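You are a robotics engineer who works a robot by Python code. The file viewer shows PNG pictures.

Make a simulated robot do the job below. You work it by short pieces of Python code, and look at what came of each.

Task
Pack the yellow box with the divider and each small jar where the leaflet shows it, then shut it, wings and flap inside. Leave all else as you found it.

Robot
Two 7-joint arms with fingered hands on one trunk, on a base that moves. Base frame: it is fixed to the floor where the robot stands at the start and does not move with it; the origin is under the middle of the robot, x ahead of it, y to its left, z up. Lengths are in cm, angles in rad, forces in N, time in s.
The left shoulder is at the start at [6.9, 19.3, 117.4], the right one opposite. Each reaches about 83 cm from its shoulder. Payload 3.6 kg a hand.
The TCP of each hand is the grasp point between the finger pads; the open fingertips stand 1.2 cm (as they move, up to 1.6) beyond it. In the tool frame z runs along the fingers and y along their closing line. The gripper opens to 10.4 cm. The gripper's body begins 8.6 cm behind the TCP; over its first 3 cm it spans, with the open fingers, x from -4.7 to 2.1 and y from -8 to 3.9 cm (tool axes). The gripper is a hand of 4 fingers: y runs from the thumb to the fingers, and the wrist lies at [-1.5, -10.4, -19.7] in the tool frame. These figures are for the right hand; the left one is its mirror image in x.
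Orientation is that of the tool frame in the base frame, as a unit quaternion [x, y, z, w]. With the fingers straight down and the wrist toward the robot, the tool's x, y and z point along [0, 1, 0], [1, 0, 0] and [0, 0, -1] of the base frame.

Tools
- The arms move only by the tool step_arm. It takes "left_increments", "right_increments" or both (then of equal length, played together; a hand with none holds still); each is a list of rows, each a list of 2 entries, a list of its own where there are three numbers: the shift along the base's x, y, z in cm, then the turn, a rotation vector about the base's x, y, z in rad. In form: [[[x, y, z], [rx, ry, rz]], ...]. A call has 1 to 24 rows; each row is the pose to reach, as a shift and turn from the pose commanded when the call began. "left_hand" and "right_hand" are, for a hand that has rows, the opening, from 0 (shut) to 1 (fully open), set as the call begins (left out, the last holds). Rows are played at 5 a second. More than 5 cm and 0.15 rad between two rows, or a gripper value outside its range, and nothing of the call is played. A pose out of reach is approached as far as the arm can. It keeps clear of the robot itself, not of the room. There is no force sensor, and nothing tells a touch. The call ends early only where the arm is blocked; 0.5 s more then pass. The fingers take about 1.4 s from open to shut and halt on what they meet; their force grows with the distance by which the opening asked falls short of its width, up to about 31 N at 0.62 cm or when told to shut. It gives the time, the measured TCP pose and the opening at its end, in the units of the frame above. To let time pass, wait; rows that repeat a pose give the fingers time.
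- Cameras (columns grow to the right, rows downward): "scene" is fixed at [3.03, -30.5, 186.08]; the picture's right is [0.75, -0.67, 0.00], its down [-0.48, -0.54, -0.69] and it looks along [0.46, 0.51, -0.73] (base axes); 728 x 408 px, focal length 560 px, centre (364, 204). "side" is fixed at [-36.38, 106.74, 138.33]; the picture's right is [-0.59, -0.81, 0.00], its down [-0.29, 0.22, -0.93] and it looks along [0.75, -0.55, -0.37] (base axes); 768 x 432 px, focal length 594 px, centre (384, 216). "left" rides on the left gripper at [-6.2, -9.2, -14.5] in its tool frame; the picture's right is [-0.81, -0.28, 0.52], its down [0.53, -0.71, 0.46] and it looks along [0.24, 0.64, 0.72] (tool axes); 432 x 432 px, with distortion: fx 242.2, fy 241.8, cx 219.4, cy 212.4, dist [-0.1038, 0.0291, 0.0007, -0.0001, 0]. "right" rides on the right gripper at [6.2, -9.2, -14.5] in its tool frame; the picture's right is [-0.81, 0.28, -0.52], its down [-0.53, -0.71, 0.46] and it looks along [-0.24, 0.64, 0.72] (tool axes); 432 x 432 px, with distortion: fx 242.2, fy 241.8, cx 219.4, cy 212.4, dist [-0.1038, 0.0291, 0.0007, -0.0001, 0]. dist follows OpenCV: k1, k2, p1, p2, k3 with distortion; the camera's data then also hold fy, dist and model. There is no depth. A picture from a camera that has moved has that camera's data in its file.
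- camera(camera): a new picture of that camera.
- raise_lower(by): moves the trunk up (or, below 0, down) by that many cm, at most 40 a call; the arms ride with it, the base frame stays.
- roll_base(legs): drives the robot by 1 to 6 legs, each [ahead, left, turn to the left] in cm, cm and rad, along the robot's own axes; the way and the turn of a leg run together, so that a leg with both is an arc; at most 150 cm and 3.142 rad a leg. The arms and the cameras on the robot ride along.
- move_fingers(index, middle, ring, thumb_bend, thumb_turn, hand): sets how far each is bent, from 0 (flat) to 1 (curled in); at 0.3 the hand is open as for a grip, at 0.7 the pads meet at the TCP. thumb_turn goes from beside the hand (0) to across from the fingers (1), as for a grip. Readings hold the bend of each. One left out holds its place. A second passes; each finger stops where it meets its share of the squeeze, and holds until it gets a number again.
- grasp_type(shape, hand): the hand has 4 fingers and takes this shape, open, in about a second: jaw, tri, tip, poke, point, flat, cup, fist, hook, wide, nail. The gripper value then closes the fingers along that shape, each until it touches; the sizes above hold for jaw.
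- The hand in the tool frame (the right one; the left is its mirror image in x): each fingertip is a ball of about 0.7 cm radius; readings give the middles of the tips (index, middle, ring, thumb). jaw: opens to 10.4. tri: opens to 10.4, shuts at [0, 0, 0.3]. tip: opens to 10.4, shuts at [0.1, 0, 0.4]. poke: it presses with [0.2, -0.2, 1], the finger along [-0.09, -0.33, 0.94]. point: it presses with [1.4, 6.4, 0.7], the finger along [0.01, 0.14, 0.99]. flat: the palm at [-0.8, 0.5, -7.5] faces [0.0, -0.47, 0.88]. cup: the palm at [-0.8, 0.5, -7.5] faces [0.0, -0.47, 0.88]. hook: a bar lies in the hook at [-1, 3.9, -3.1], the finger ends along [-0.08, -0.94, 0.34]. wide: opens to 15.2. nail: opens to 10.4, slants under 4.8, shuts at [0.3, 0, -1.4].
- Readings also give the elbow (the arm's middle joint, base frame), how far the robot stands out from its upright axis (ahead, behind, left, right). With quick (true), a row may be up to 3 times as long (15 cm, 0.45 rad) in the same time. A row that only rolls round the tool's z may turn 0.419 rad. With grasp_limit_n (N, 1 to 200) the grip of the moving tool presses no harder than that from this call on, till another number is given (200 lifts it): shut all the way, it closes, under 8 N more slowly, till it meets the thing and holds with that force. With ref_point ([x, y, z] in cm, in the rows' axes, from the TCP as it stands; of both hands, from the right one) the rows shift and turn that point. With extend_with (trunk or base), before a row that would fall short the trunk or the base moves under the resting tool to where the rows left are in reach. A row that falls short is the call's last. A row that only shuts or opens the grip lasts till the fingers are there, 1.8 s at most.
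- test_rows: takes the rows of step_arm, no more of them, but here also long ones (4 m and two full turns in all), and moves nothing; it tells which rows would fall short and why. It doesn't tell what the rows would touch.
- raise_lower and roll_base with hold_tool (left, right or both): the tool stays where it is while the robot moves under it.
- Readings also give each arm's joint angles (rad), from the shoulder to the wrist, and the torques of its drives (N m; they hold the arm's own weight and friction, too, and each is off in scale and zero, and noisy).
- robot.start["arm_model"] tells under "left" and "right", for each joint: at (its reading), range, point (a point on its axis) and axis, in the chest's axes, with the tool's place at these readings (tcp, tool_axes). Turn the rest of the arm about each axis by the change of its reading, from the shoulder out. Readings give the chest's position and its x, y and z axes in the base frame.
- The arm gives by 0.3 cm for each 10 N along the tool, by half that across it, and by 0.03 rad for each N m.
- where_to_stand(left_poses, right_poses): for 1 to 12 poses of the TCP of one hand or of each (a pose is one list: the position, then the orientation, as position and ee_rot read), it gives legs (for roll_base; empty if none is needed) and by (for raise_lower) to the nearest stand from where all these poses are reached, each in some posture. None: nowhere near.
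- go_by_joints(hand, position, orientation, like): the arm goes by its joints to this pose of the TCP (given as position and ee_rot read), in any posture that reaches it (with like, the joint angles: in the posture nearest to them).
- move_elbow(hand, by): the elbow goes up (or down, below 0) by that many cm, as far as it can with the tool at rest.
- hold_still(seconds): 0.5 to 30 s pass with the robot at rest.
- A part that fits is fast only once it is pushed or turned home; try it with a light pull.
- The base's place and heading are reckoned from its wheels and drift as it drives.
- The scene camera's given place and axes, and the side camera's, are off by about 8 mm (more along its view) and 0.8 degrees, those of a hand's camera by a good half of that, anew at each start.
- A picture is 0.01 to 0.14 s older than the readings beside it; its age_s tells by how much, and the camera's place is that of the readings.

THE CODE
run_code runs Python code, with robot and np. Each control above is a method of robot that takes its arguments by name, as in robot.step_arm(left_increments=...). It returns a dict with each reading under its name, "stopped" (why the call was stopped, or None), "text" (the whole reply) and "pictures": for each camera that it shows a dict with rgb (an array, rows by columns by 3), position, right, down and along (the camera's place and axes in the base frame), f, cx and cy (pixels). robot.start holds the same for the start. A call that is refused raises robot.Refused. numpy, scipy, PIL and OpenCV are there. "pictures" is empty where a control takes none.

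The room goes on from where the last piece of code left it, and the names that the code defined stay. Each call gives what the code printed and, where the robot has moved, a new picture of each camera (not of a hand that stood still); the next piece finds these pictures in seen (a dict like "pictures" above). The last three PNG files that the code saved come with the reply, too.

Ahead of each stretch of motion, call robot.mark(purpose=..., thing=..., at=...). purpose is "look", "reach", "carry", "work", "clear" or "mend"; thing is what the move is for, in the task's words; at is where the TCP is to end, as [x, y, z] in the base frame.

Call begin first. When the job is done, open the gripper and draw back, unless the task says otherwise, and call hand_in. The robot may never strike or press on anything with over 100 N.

Request:
begin()

```text
The code runs in /workdir/runs/start0.
time_s: 0.0
left_position: [46.33, 34.62, 95.13]
left_ee_rot: [0.707, 0.708, 0.0, 0.0]
left_finger_gap: 10.38
left_shape: jaw
left_bend: [0.3, 0.3, 0.3, 0.3, 0.97]
left_fingertips: [[-0.57, 5.79, 0.19], [1.06, 5.94, 0.51], [2.81, 6.02, -0.07], [0.05, -5.85, 0.16]]
left_joint angles: [0.689, 0.761, 0.225, 2.157, 0.789, -1.705, 0.251]
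left_joint torques: [6.13, 6.38, 3.81, 2.78, 0.04, 0.64, 0.05]
left_elbow: [14.25, 41.25, 96.21]
right_position: [44.42, -8.06, 92.19]
right_ee_rot: [0.707, 0.707, 0.0, 0.0]
right_finger_gap: 10.35
right_shape: jaw
right_bend: [0.3, 0.3, 0.3, 0.3, 0.97]
right_fingertips: [[0.61, 5.82, 0.33], [-1.06, 5.94, 0.42], [-2.78, 5.87, -0.01], [-0.02, -5.97, 0.22]]
right_joint angles: [0.782, -0.033, -0.361, 2.328, -0.166, -2.007, 0.262]
right_joint torques: [9.4, -2.0, 0.75, 3.88, -0.23, 0.72, 0.04]
right_elbow: [18.41, -17.18, 88.51]
trunk travel left (down, up): [-40.7, 12.9]
robot x, y, heading: [-0.16, -0.25, 0.006]
stands out: [53.9, 26.0, 48.6, 26.0]
chest position: [5.16, 0.02, 118.35]
chest axes: [[0.8859, 0.0, -0.4639], [0.0, 1.0, 0.0], [0.4639, 0.0, 0.8859]]
at 0 s; pictures: scene, right, left, side
```

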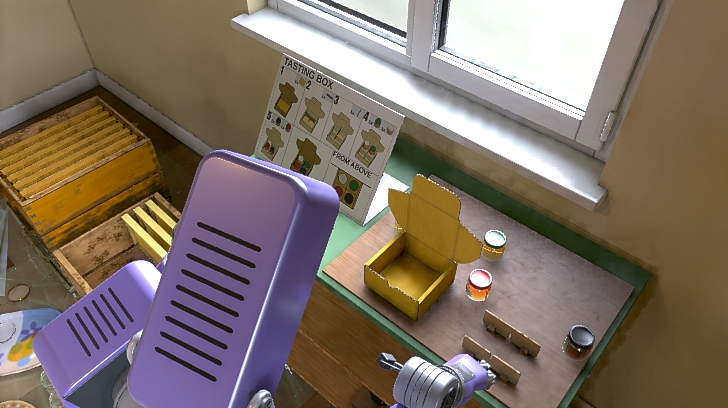

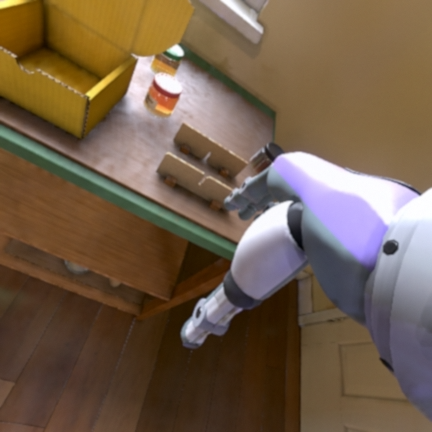

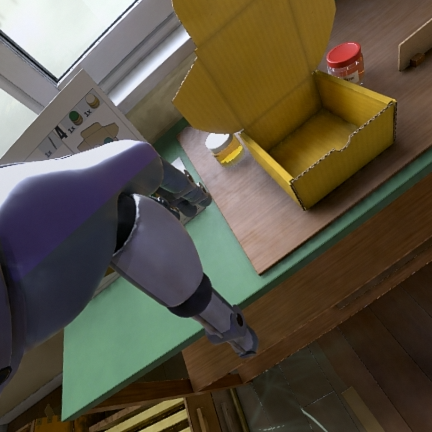

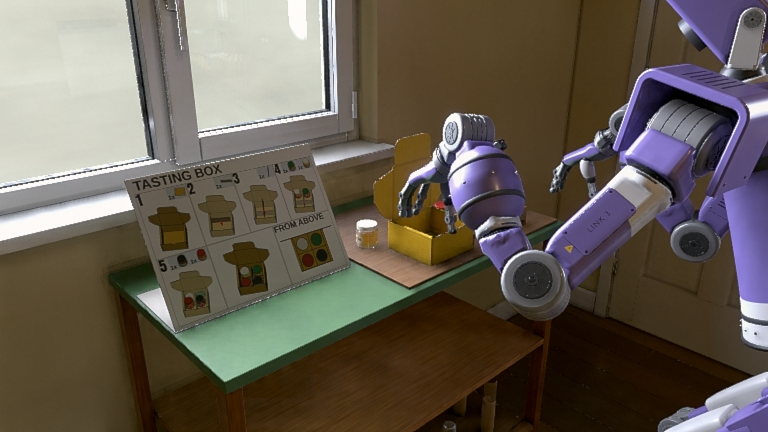

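```python
from PIL import Image
import cv2, json
S=robot.start
print(S.keys())
P=S['pictures']
for k,v in P.items():
    print(k,{a:(b if a!='rgb' else b.shape) for a,b in v.items()})
print(S['arm_model'])
def crop(img,box,scale,name):
    im=Image.fromarray(img).crop(box)
    im=im.resize((int(im.width*scale),int(im.height*scale)),Image.LANCZOS)
    im.save(name)
crop(P['scene']['rgb'],(245,45,415,230),6,'a.png')
crop(P['side']['rgb'],(115,135,360,335),5,'b.png')
crop(P['scene']['rgb'],(340,160,640,408),4,'c.png')
```

```text
dict_keys(['stopped', 'text', 'time_s', 'left_position', 'left_ee_rot', 'left_finger_gap', 'left_shape', 'left_bend', 'left_fingertips', 'left_joint angles', 'left_joint torques', 'left_elbow', 'right_position', 'right_ee_rot', 'right_finger_gap', 'right_shape', 'right_bend', 'right_fingertips', 'right_joint angles', 'right_joint torques', 'right_elbow', 'trunk travel left (down, up)', 'robot x, y, heading', 'stands out', 'chest position', 'chest axes', 'pictures', 'arm_model'])
scene {'position': array([  3.03, -30.5 , 186.08]), 'right': array([ 0.7468, -0.665 ,  0.    ]), 'down': array([-0.4838, -0.5433, -0.6861]), 'along': array([ 0.4563,  0.5124, -0.7275]), 'f': 560.5, 'cx': 364.0, 'cy': 204.0, 'age_s': 0.056, 'rgb': (408, 728, 3)}
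right {'position': array([ 35.4 ,  -1.82, 106.68]), 'right': array([ 0.2751, -0.8107,  0.5168]), 'down': array([-0.7131, -0.5326, -0.4558]), 'along': array([ 0.6448, -0.2432, -0.7246]), 'f': 242.2, 'cx': 219.4, 'cy': 212.4, 'fy': 241.8, 'dist': array([-1.038e-01,  2.910e-02,  7.000e-04, -1.000e-04,  0.000e+00]), 'model': 'radial', 'age_s': 0.025, 'rgb': (432, 432, 3)}
left {'position': array([ 37.24,  28.33, 109.77]), 'right': array([-0.2756, -0.8095, -0.5185]), 'down': array([-0.7136,  0.5336, -0.4539]), 'along': array([ 0.6441,  0.2449, -0.7247]), 'f': 242.2, 'cx': 219.4, 'cy': 212.4, 'fy': 241.8, 'dist': array([-1.038e-01,  2.910e-02,  7.000e-04, -1.000e-04,  0.000e+00]), 'model': 'radial', 'age_s': 0.047, 'rgb': (432, 432, 3)}
side {'position': array([-36.38, 106.74, 138.33]), 'right': array([-0.5911, -0.8066,  0.    ]), 'down': array([-0.2949,  0.2161, -0.9308]), 'along': array([ 0.7508, -0.5502, -0.3656]), 'f': 593.5, 'cx': 384.0, 'cy': 216.0, 'age_s': 0.07, 'rgb': (432, 768, 3)}
{'left': {'at': [0.68923, 0.76114, 0.22532, 2.15635, 0.78941, -1.70466, 0.25133], 'range': [[-1.15192, 2.96706], [-0.40143, 2.56563], [-2.56563, 2.56563], [0.03491, 2.51327], [-2.86234, 2.86234], [-2.00713, 2.00713], [-3.00197, 3.00197]], 'point': [[2.0, 12.46, 0.0], [2.0, 19.26, 0.0], [6.31, 25.72, -5.23], [18.27, 41.25, -15.28], [23.13, 40.92, -6.92], [28.82, 36.09, 11.18], [33.79, 36.09, 8.83]], 'axis': [[0.0, -1.0, 0.0], [0.7717, 0.0, 0.636], [-0.4605, -0.6898, 0.5587], [0.6, -0.7057, -0.3768], [-0.2907, 0.2465, -0.9245], [-0.1065, -0.9686, -0.2247], [-0.9036, 0.0, 0.4284]], 'slides': [False, False, False, False, False, False, False], 'tcp': [47.22, 34.59, -1.45], 'tool_axes': [[-0.0001, 1.0, 0.0], [0.8859, 0.0001, 0.4638], [0.4638, 0.0, -0.8859]]}, 'right': {'at': [0.78156, -0.03299,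 -0.36146, 2.32827, -0.16528, -2.00748, 0.26145], 'range': [[-1.15192, 2.96706], [-0.40143, 2.56563], [-2.56563, 2.56563], [0.03491, 2.51327], [-2.86234, 2.86234], [-2.00713, 2.00713], [-3.00197, 3.00197]], 'point': [[2.0, -12.46, 0.0], [2.0, -19.26, 0.0], [8.59, -18.95, -6.64], [25.88, -17.2, -20.19], [28.62, -14.27, -11.4], [28.47, -9.68, 7.64], [33.44, -9.68, 5.28]], 'axis': [[0.0, -1.0, 0.0], [-0.7099, 0.0, -0.7043], [0.704, 0.0329, -0.7095], [0.2727, -0.9349, 0.2273], [-0.0072, 0.2342, 0.9722], [0.1107, -0.966, 0.2336], [0.9036, 0.0, -0.4283]], 'slides': [False, False, False, False, False, False, False], 'tcp': [46.88, -8.18, -4.99], 'tool_axes': [[0.0, 1.0, 0.0], [0.8859, -0.0001, 0.4639], [0.4639, 0.0, -0.8859]]}}
at 0 s; pictures: a.png, b.png, c.png
```

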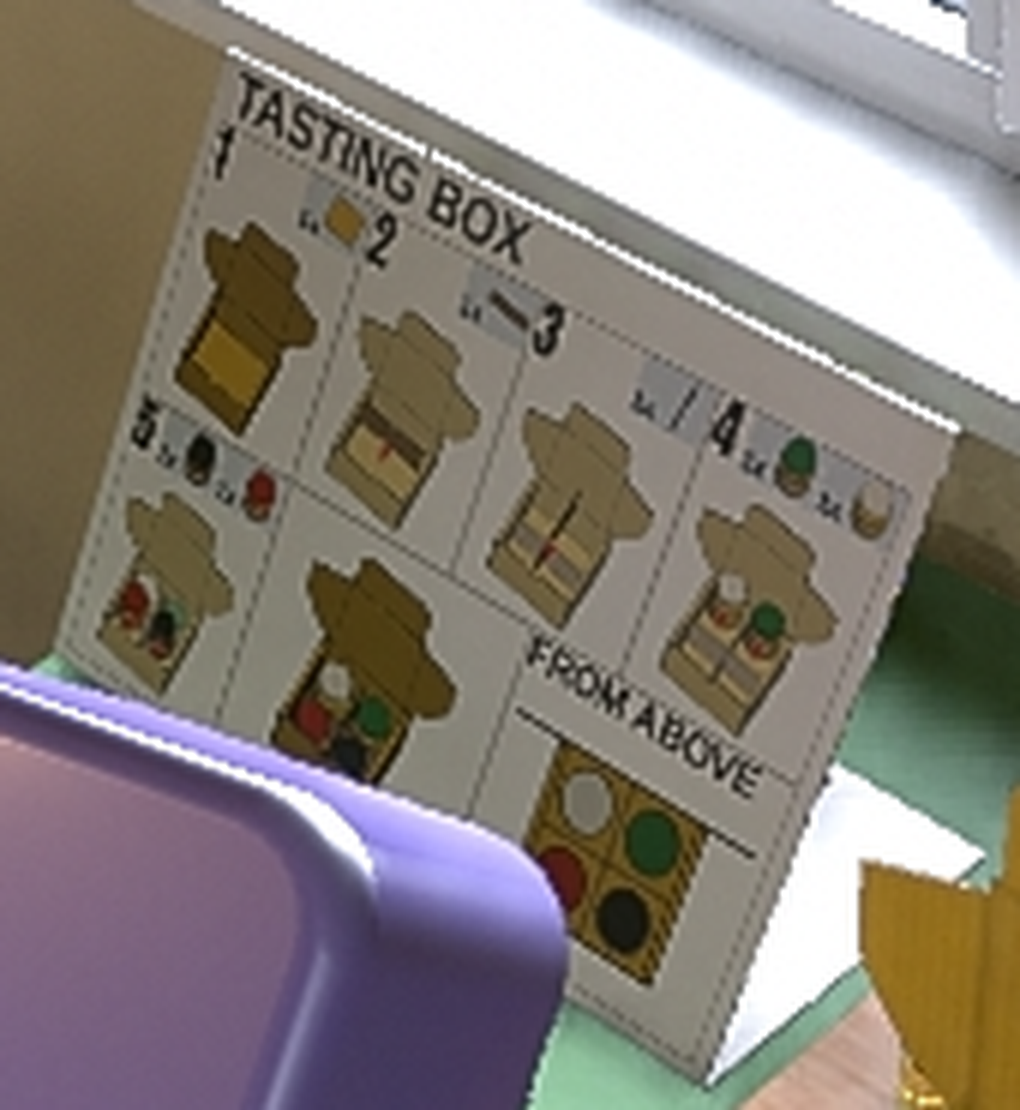

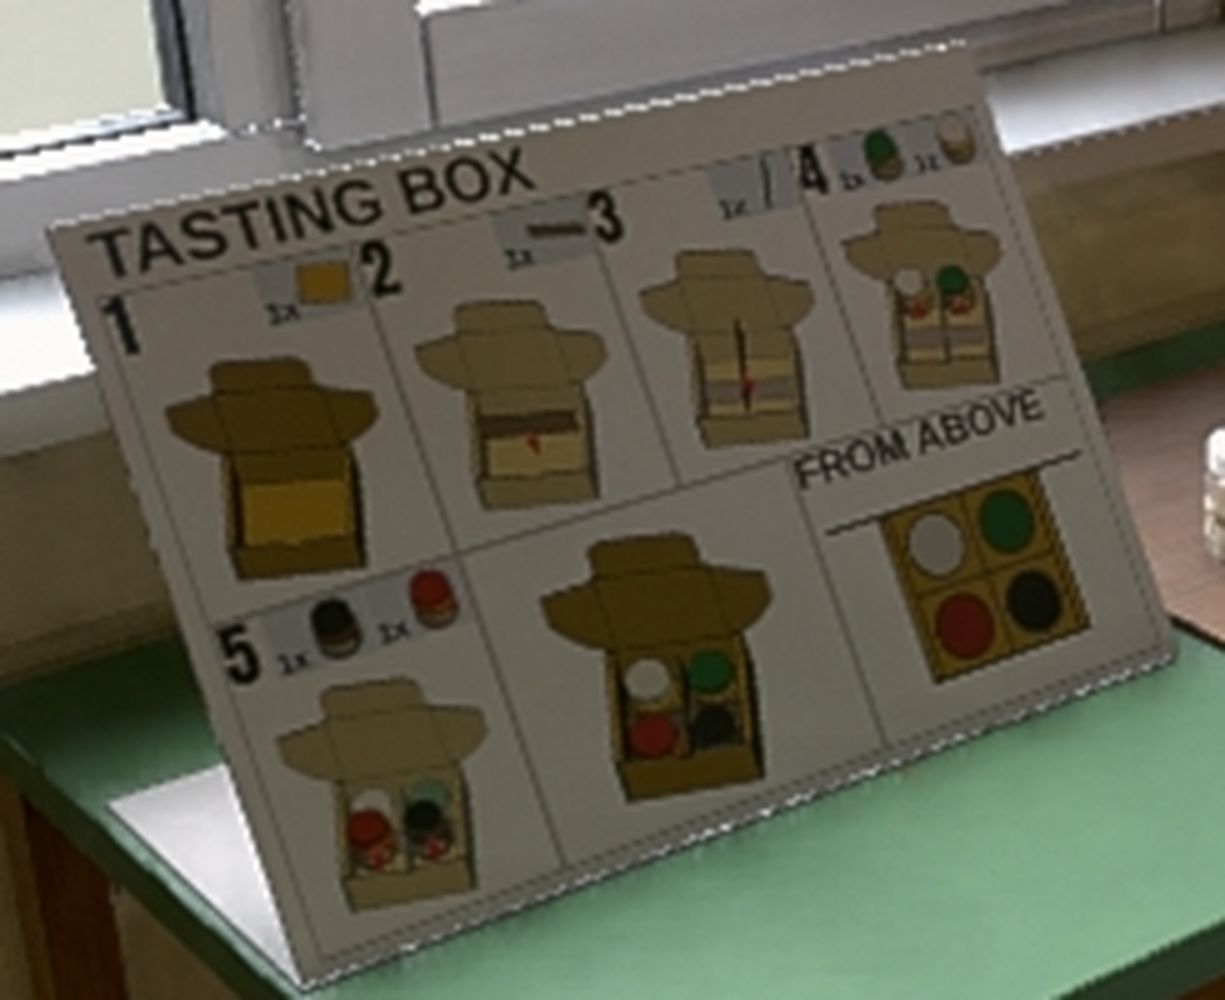

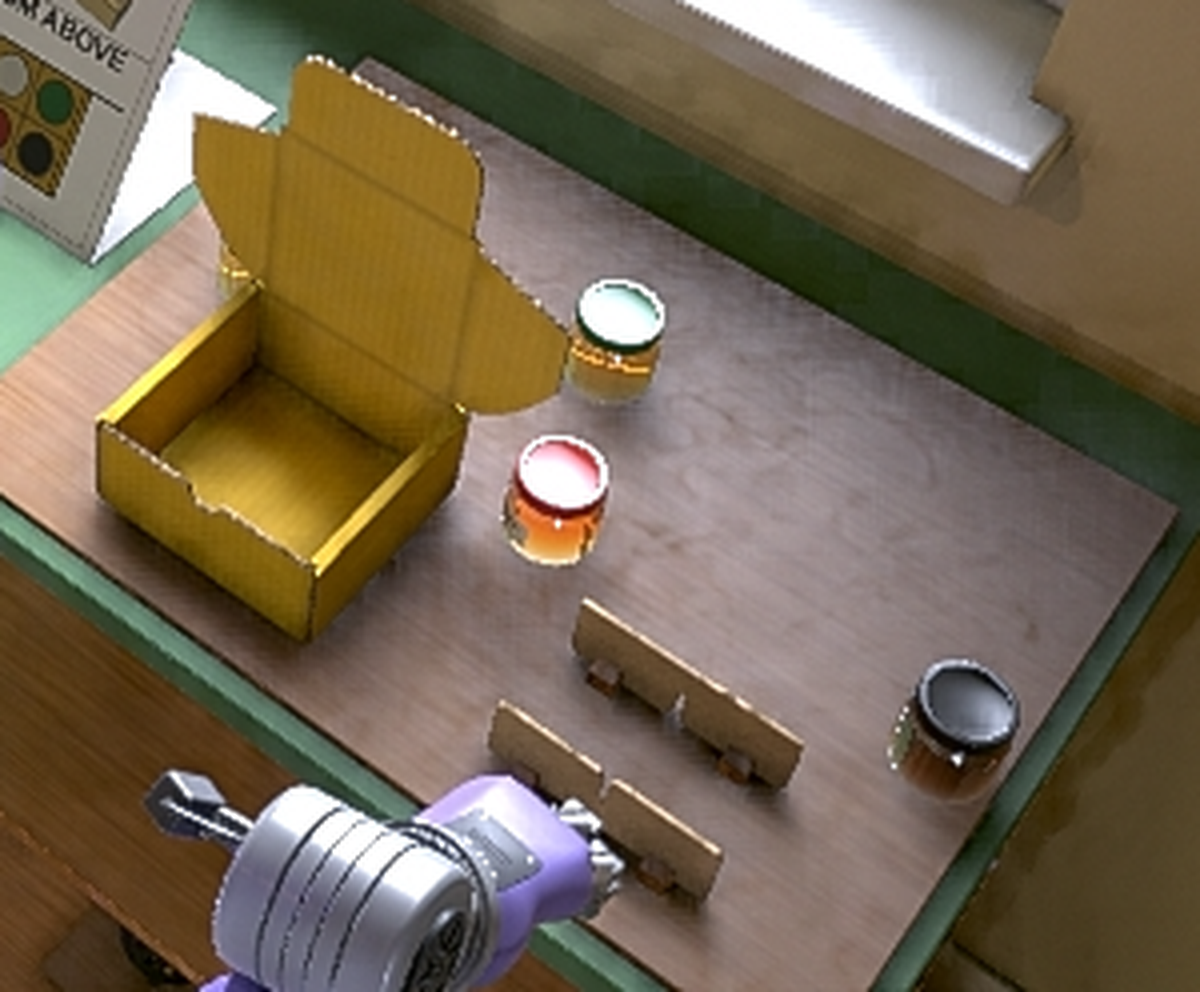

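```python
crop(P['right']['rgb'],(0,0,300,250),4,'a.png')
crop(P['left']['rgb'],(150,0,432,282),4,'b.png')
crop(P['side']['rgb'],(330,110,570,300),5,'c.png')
```

```text
at 0 s; pictures: a.png, b.png, c.png
```

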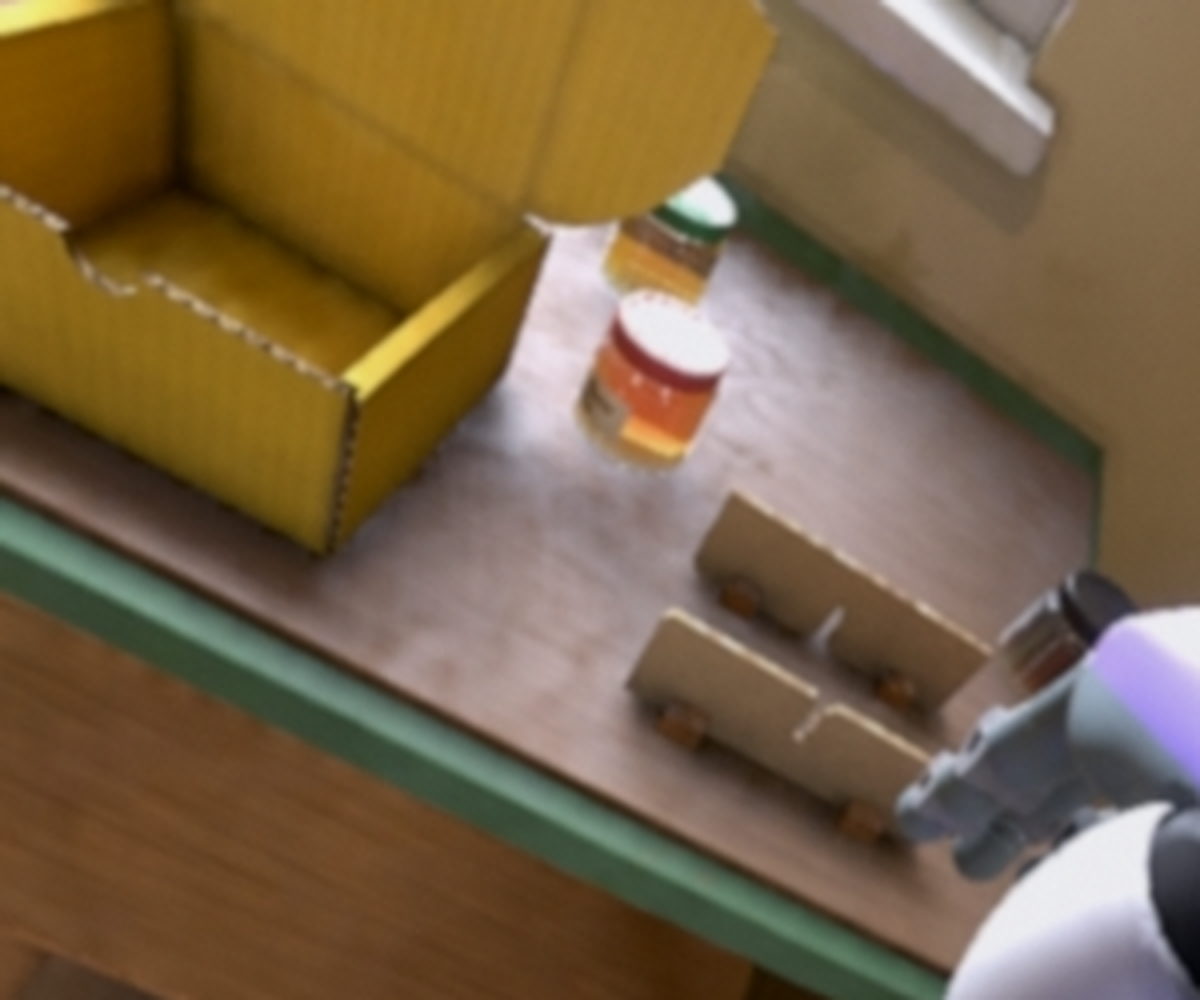

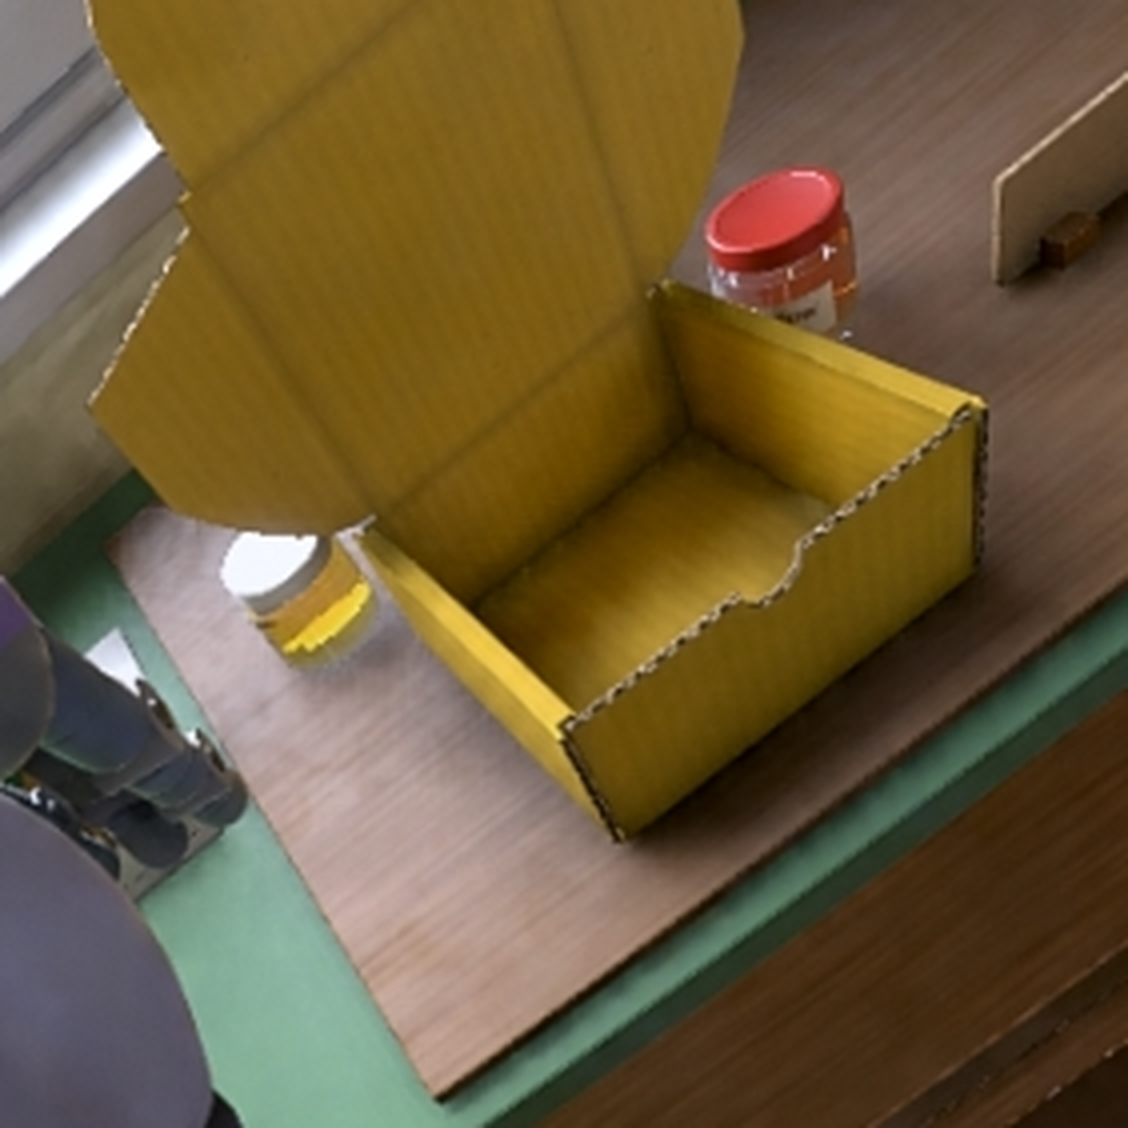

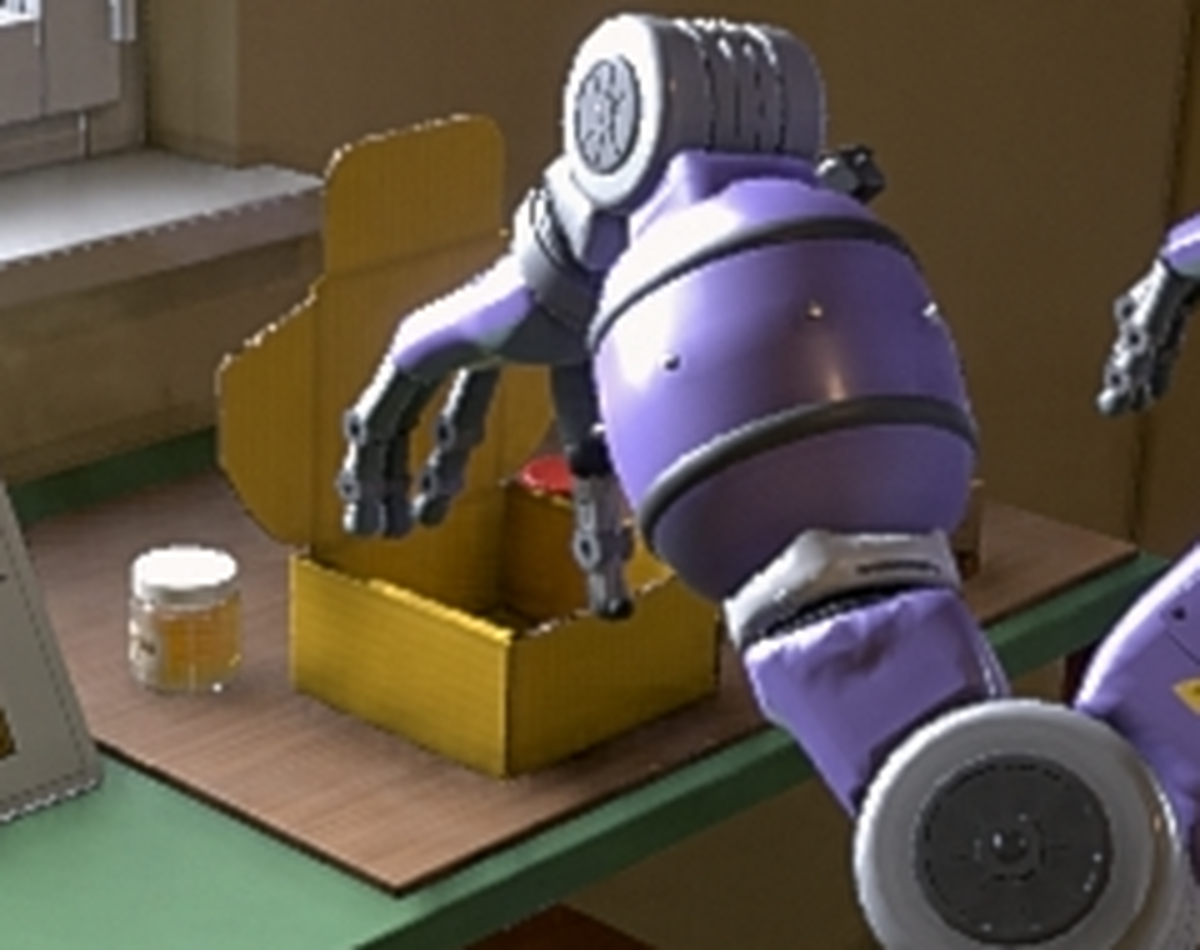

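```python
from scipy.spatial.transform import Rotation as Rot
from scipy.optimize import least_squares
np.set_printoptions(precision=2,suppress=True,linewidth=150)
def camR(c): return np.array([c['right'],c['down'],c['along']],float)
def proj(c,X):
    X=np.atleast_2d(np.array(X,float))
    q=(X-np.array(c['position']))@camR(c).T
    x=q[:,0]/q[:,2];y=q[:,1]/q[:,2]
    if 'dist' in c and c['dist'] is not None:
        k1,k2,p1,p2,k3=c['dist'];r2=x*x+y*y
        s=1+k1*r2+k2*r2*r2+k3*r2**3
        x,y=x*s+2*p1*x*y+p2*(r2+2*x*x),y*s+p1*(r2+2*y*y)+2*p2*x*y
    return np.stack([c['cx']+c['f']*x,c['cy']+c.get('fy',c['f'])*y],1)
def ray(c,uv):
    x=(uv[0]-c['cx'])/c['f'];y=(uv[1]-c['cy'])/c.get('fy',c['f'])
    if 'dist' in c and c['dist'] is not None:
        k1,k2,p1,p2,k3=c['dist'];x0,y0=x,y
        for i in range(30):
            r2=x*x+y*y;s=1+k1*r2+k2*r2*r2+k3*r2**3
            x,y=(x0-2*p1*x*y-p2*(r2+2*x*x))/s,(y0-p1*(r2+2*y*y)-2*p2*x*y)/s
    d=np.array([x,y,1.])@camR(c)
    return np.array(c['position'],float),d/np.linalg.norm(d)
def onz(c,uv,z):
    o,d=ray(c,uv);return o+d*(z-o[2])/d[2]
def tri(obs):
    A=np.zeros((3,3));b=np.zeros(3)
    for c,uv in obs:
        o,d=ray(c,uv);M=np.eye(3)-np.outer(d,d);A+=M;b+=M@o
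    X=np.linalg.solve(A,b)
    return X,[np.round(proj(c,X)[0]-uv,1) for c,uv in obs]
sc=lambda u,v:('scene',np.array([340+u/4,160+v/4]))
ri=lambda u,v:('right',np.array([u/4,v/4]))
le=lambda u,v:('left',np.array([150+u/4,v/4]))
si=lambda u,v:('side',np.array([330+u/5,110+v/5]))
O={'FLt':[sc(100,420),le(563,728),si(510,638)],
'FLb':[sc(98,493),le(618,840),si(505,775)],
'FRt':[sc(315,570),ri(350,390),le(985,405)],
'FRb':[sc(308,640),ri(328,553),le(980,570),si(718,690)],
'BRt':[sc(466,410),ri(548,230),le(660,285)],
'BLt':[sc(255,284),le(358,530),si(295,555)],
'BRb':[sc(457,483),ri(505,372)],
'inBL':[sc(257,362),ri(180,190)],
'lidTL':[sc(283,130),le(185,203),si(322,278)],
'wingL':[sc(196,117),le(90,405),si(220,365)],
'matFL':[le(440,1100),si(398,890)],
'matBL':[le(105,548),sc(368,58)],
'farTL':[sc(587,600),ri(735,492),le(997,180)],
'farBL':[sc(573,643),ri(695,562),le(998,283)],
'farTR':[sc(803,745),ri(993,652)],
'farBR':[sc(785,790),ri(940,712)],
'nearTL':[sc(502,702),ri(670,610)],
'nearBL':[sc(489,745),ri(627,686)],
'nearslot':[sc(610,777),ri(823,700)],
'red':[sc(562,472),ri(672,335),le(775,213),si(550,470)],
'green':[sc(620,312),ri(697,200)],
'white':[le(270,563),si(185,568)],
}
for k,v in O.items():
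    X,r=tri([(P[c],uv) for c,uv in v]);print(k,X,r)
```

```text
FLt [54.86 26.49 85.8 ] [array([ 2.6, -4.1]), array([5.4, 7.8]), array([ 0.6, -0.7])]
FLb [54.85 26.57 78.88] [array([ 2.7, -4.4]), array([5.2, 6.2]), array([0.5, 0.1])]
FRt [56.74 11.16 86.06] [array([ 3.9, -4. ]), array([-5.6,  0.9]), array([6.6, 2.9])]
FRb [57.12 11.23 78.49] [array([ 4. , -3.4]), array([-4.8,  3.2]), array([3.4, 3.8]), array([-0.3, -1.3])]
BRt [70.65 12.98 85.91] [array([ 3.5, -3.4]), array([-5. , -2.6]), array([6.7, 2.3])]
BLt [68.33 28.16 85.93] [array([ 1.5, -4.8]), array([5.1, 6.4]), array([ 1.3, -1.2])]
BRb [67.95 11.3  81.56] [array([1. , 0.8]), array([-1.5, -1.4])]
inBL [66.89 25.29 80.32] [array([3.8, 0.8]), array([-7.5, -2.6])]
lidTL [67.88 26.99 99.57] [array([ 0.1, -3.5]), array([5.2, 6.5]), array([ 1.4, -1.4])]
wingL [67.36 32.94 96.73] [array([ 0.9, -4.2]), array([5.3, 7.8]), array([ 2. , -1.7])]
matFL [50.83 36.48 78.17] [array([2.4, 1.4]), array([-1.5, -1. ])]
matBL [90.81 40.66 80.75] [array([3.6, 0.1]), array([-1.2, -2.9])]
farTL [67.6   1.43 83.28] [array([ 2.7, -4. ]), array([-2.2, -0.8]), array([6.9, 2.8])]
farBL [67.51  1.42 79.1 ] [array([ 2.9, -4. ]), array([-2.5, -0.1]), array([6.1, 2.2])]
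farTR [ 68.01 -11.39  83.76] [array([-0.4, -2.6]), array([0.6, 3. ])]
farBR [ 67.83 -11.58  79.61] [array([-0.3, -2.6]), array([0.4, 3. ])]
nearTL [57.24 -0.25 85.74] [array([-0.7, -1.9]), array([1.4, 3. ])]
nearBL [56.94 -0.31 82.01] [array([-0.5, -2.3]), array([1.2, 3.4])]
nearslot [59.23 -6.01 84.09] [array([-0.4, -3.2]), array([0.9, 4.5])]
red [72.88  7.47 84.05] [array([ 3.7, -4.5]), array([-3. , -1.5]), array([2.3, 4.9]), array([2.7, 0. ])]
green [81.5  11.11 85.63] [array([2.2, 2. ]), array([-2.6, -3.1])]
white [72.87 32.06 84.92] [array([2.2, 2.1]), array([-1. , -1.9])]
at 0 s; pictures: none, as the robot has not moved
```

```python
def tool_R(r,h): return Rot.from_quat(r[h+'_ee_rot']).as_matrix()
def tips(r,h): return np.array(r[h+'_position'])+np.array(r[h+'_fingertips'])@tool_R(r,h).T
def show(c,box,scale,name,pts=None,lines=None,col=(255,0,0)):
    im=Image.fromarray(c['rgb']).crop(box)
    im=np.array(im.resize((int(im.width*scale),int(im.height*scale)),Image.LANCZOS))
    f=lambda X:(proj(c,X)-np.array(box[:2]))*scale
    if pts is not None:
        for p in f(pts):
            if np.all(np.abs(p)<1e4): cv2.circle(im,(int(p[0]),int(p[1])),4,col,1,cv2.LINE_AA)
    if lines is not None:
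        for L in lines:
            L=np.array(L,float)
            Q=np.concatenate([np.linspace(L[i],L[i+1],8) for i in range(len(L)-1)])
            cv2.polylines(im,[np.int32(f(Q)*16)],False,col,1,cv2.LINE_AA,4)
    Image.fromarray(im).save(name)
T=np.concatenate([tips(S,'left'),tips(S,'right')])
print(T)
show(P['side'],(380,130,620,250),5,'a.png',T)
show(P['right'],(150,150,330,380),5,'b.png',T)
show(P['left'],(130,150,310,380),5,'c.png',T)
```

```text
[[ 52.12  34.06  94.94]
 [ 52.27  35.69  94.62]
 [ 52.35  37.44  95.2 ]
 [ 40.48  34.66  94.97]
 [ 50.24  -7.45  91.86]
 [ 50.36  -9.12  91.77]
 [ 50.29 -10.84  92.2 ]
 [ 38.45  -8.08  91.97]]
at 0 s; pictures: a.png, b.png, c.png
```

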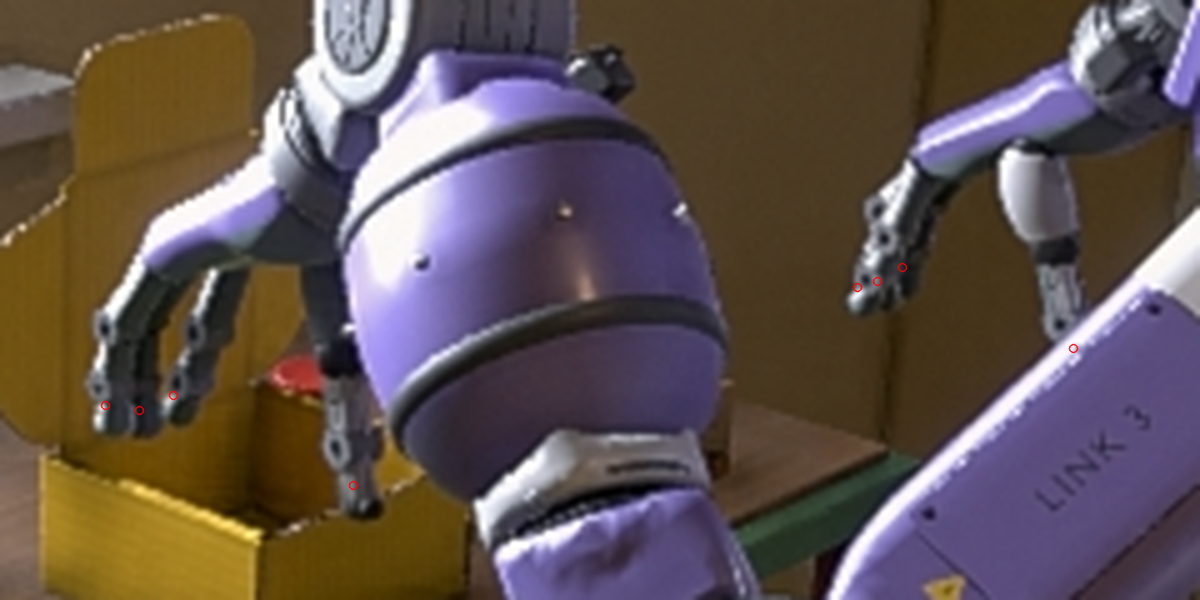

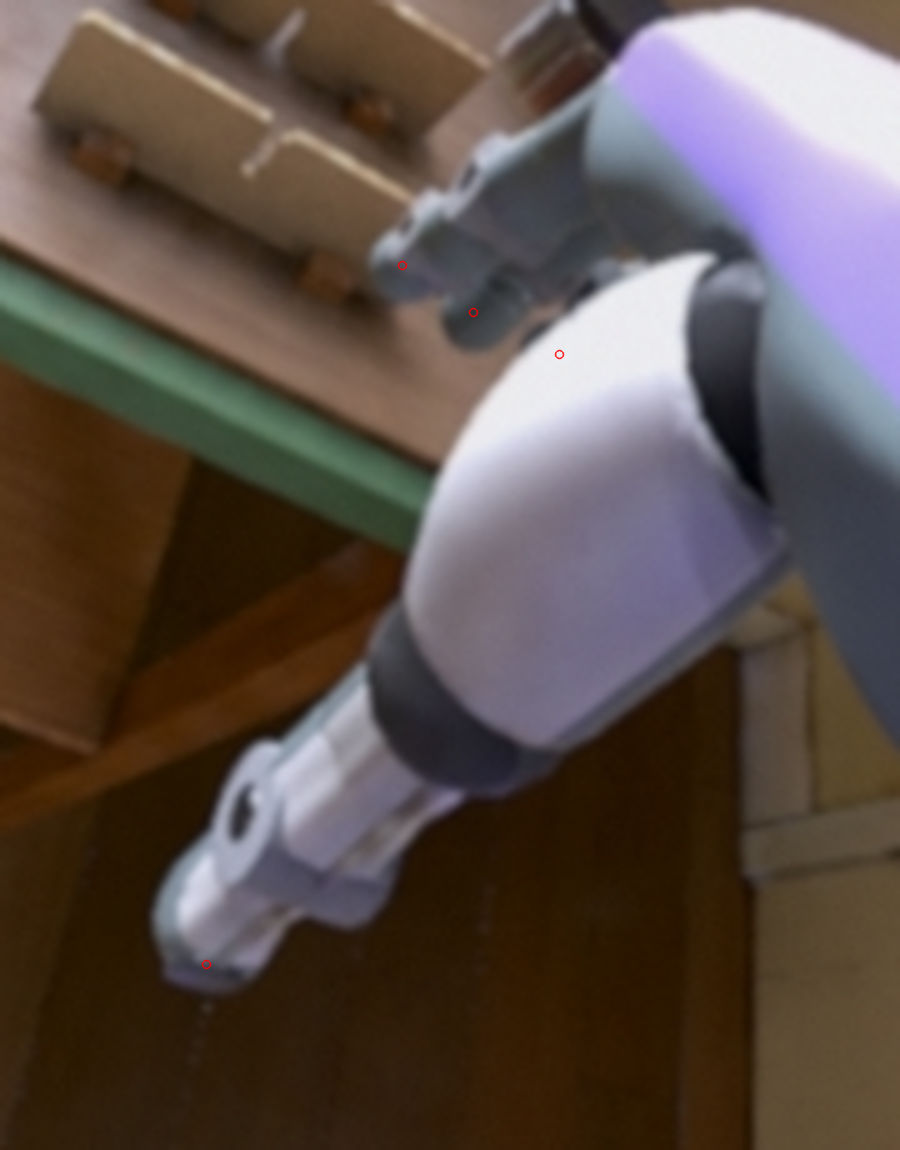

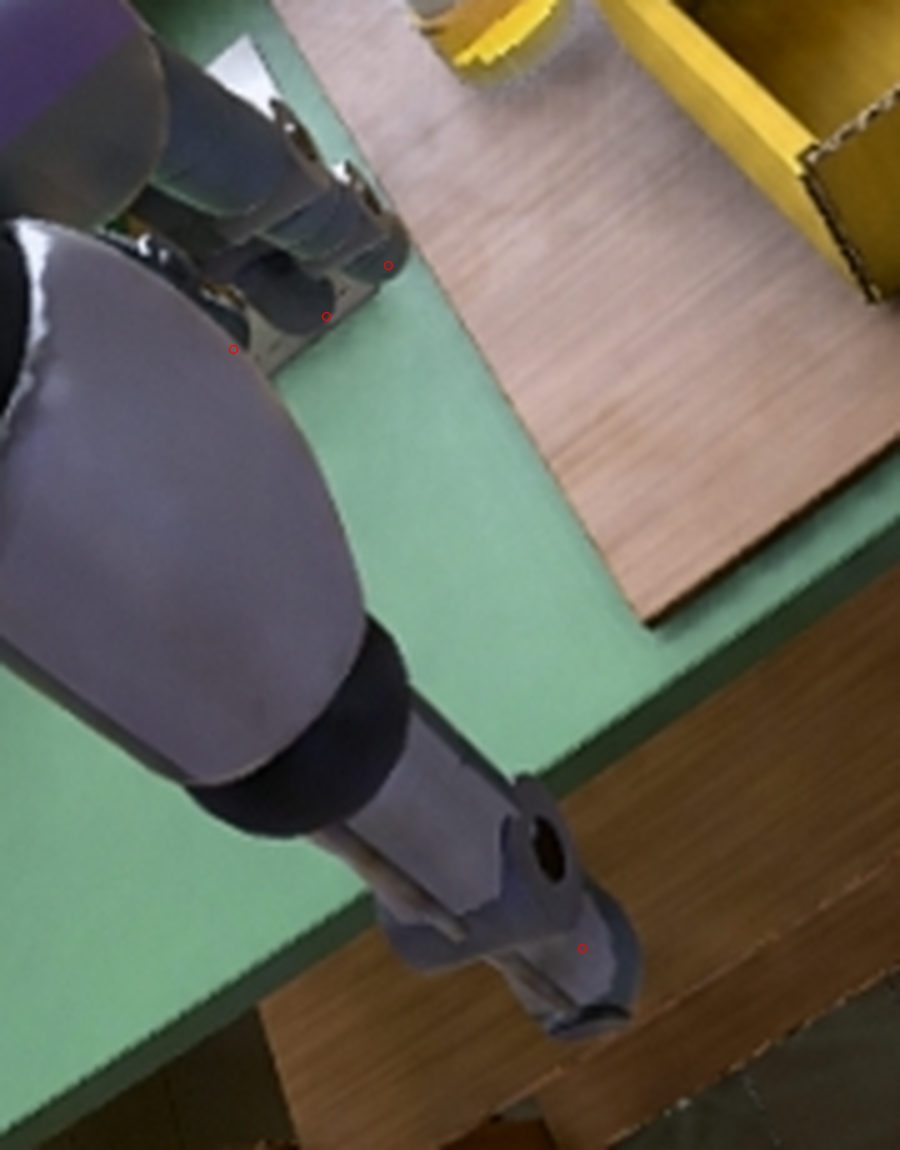

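```python
ims=[robot.camera(camera='scene')['pictures']['scene']['rgb'].astype(float) for i in range(4)]
avg=np.uint8(np.mean(ims,0))
crop(avg,(450,295,560,400),10,'a.png')
crop(avg,(355,165,495,330),7,'b.png')
ims=[robot.camera(camera='right')['pictures']['right']['rgb'].astype(float) for i in range(4)]
avgr=np.uint8(np.mean(ims,0))
crop(avgr,(145,110,265,225),9,'c.png')
```

```text
at 0 s; pictures: a.png, b.png, c.png
```

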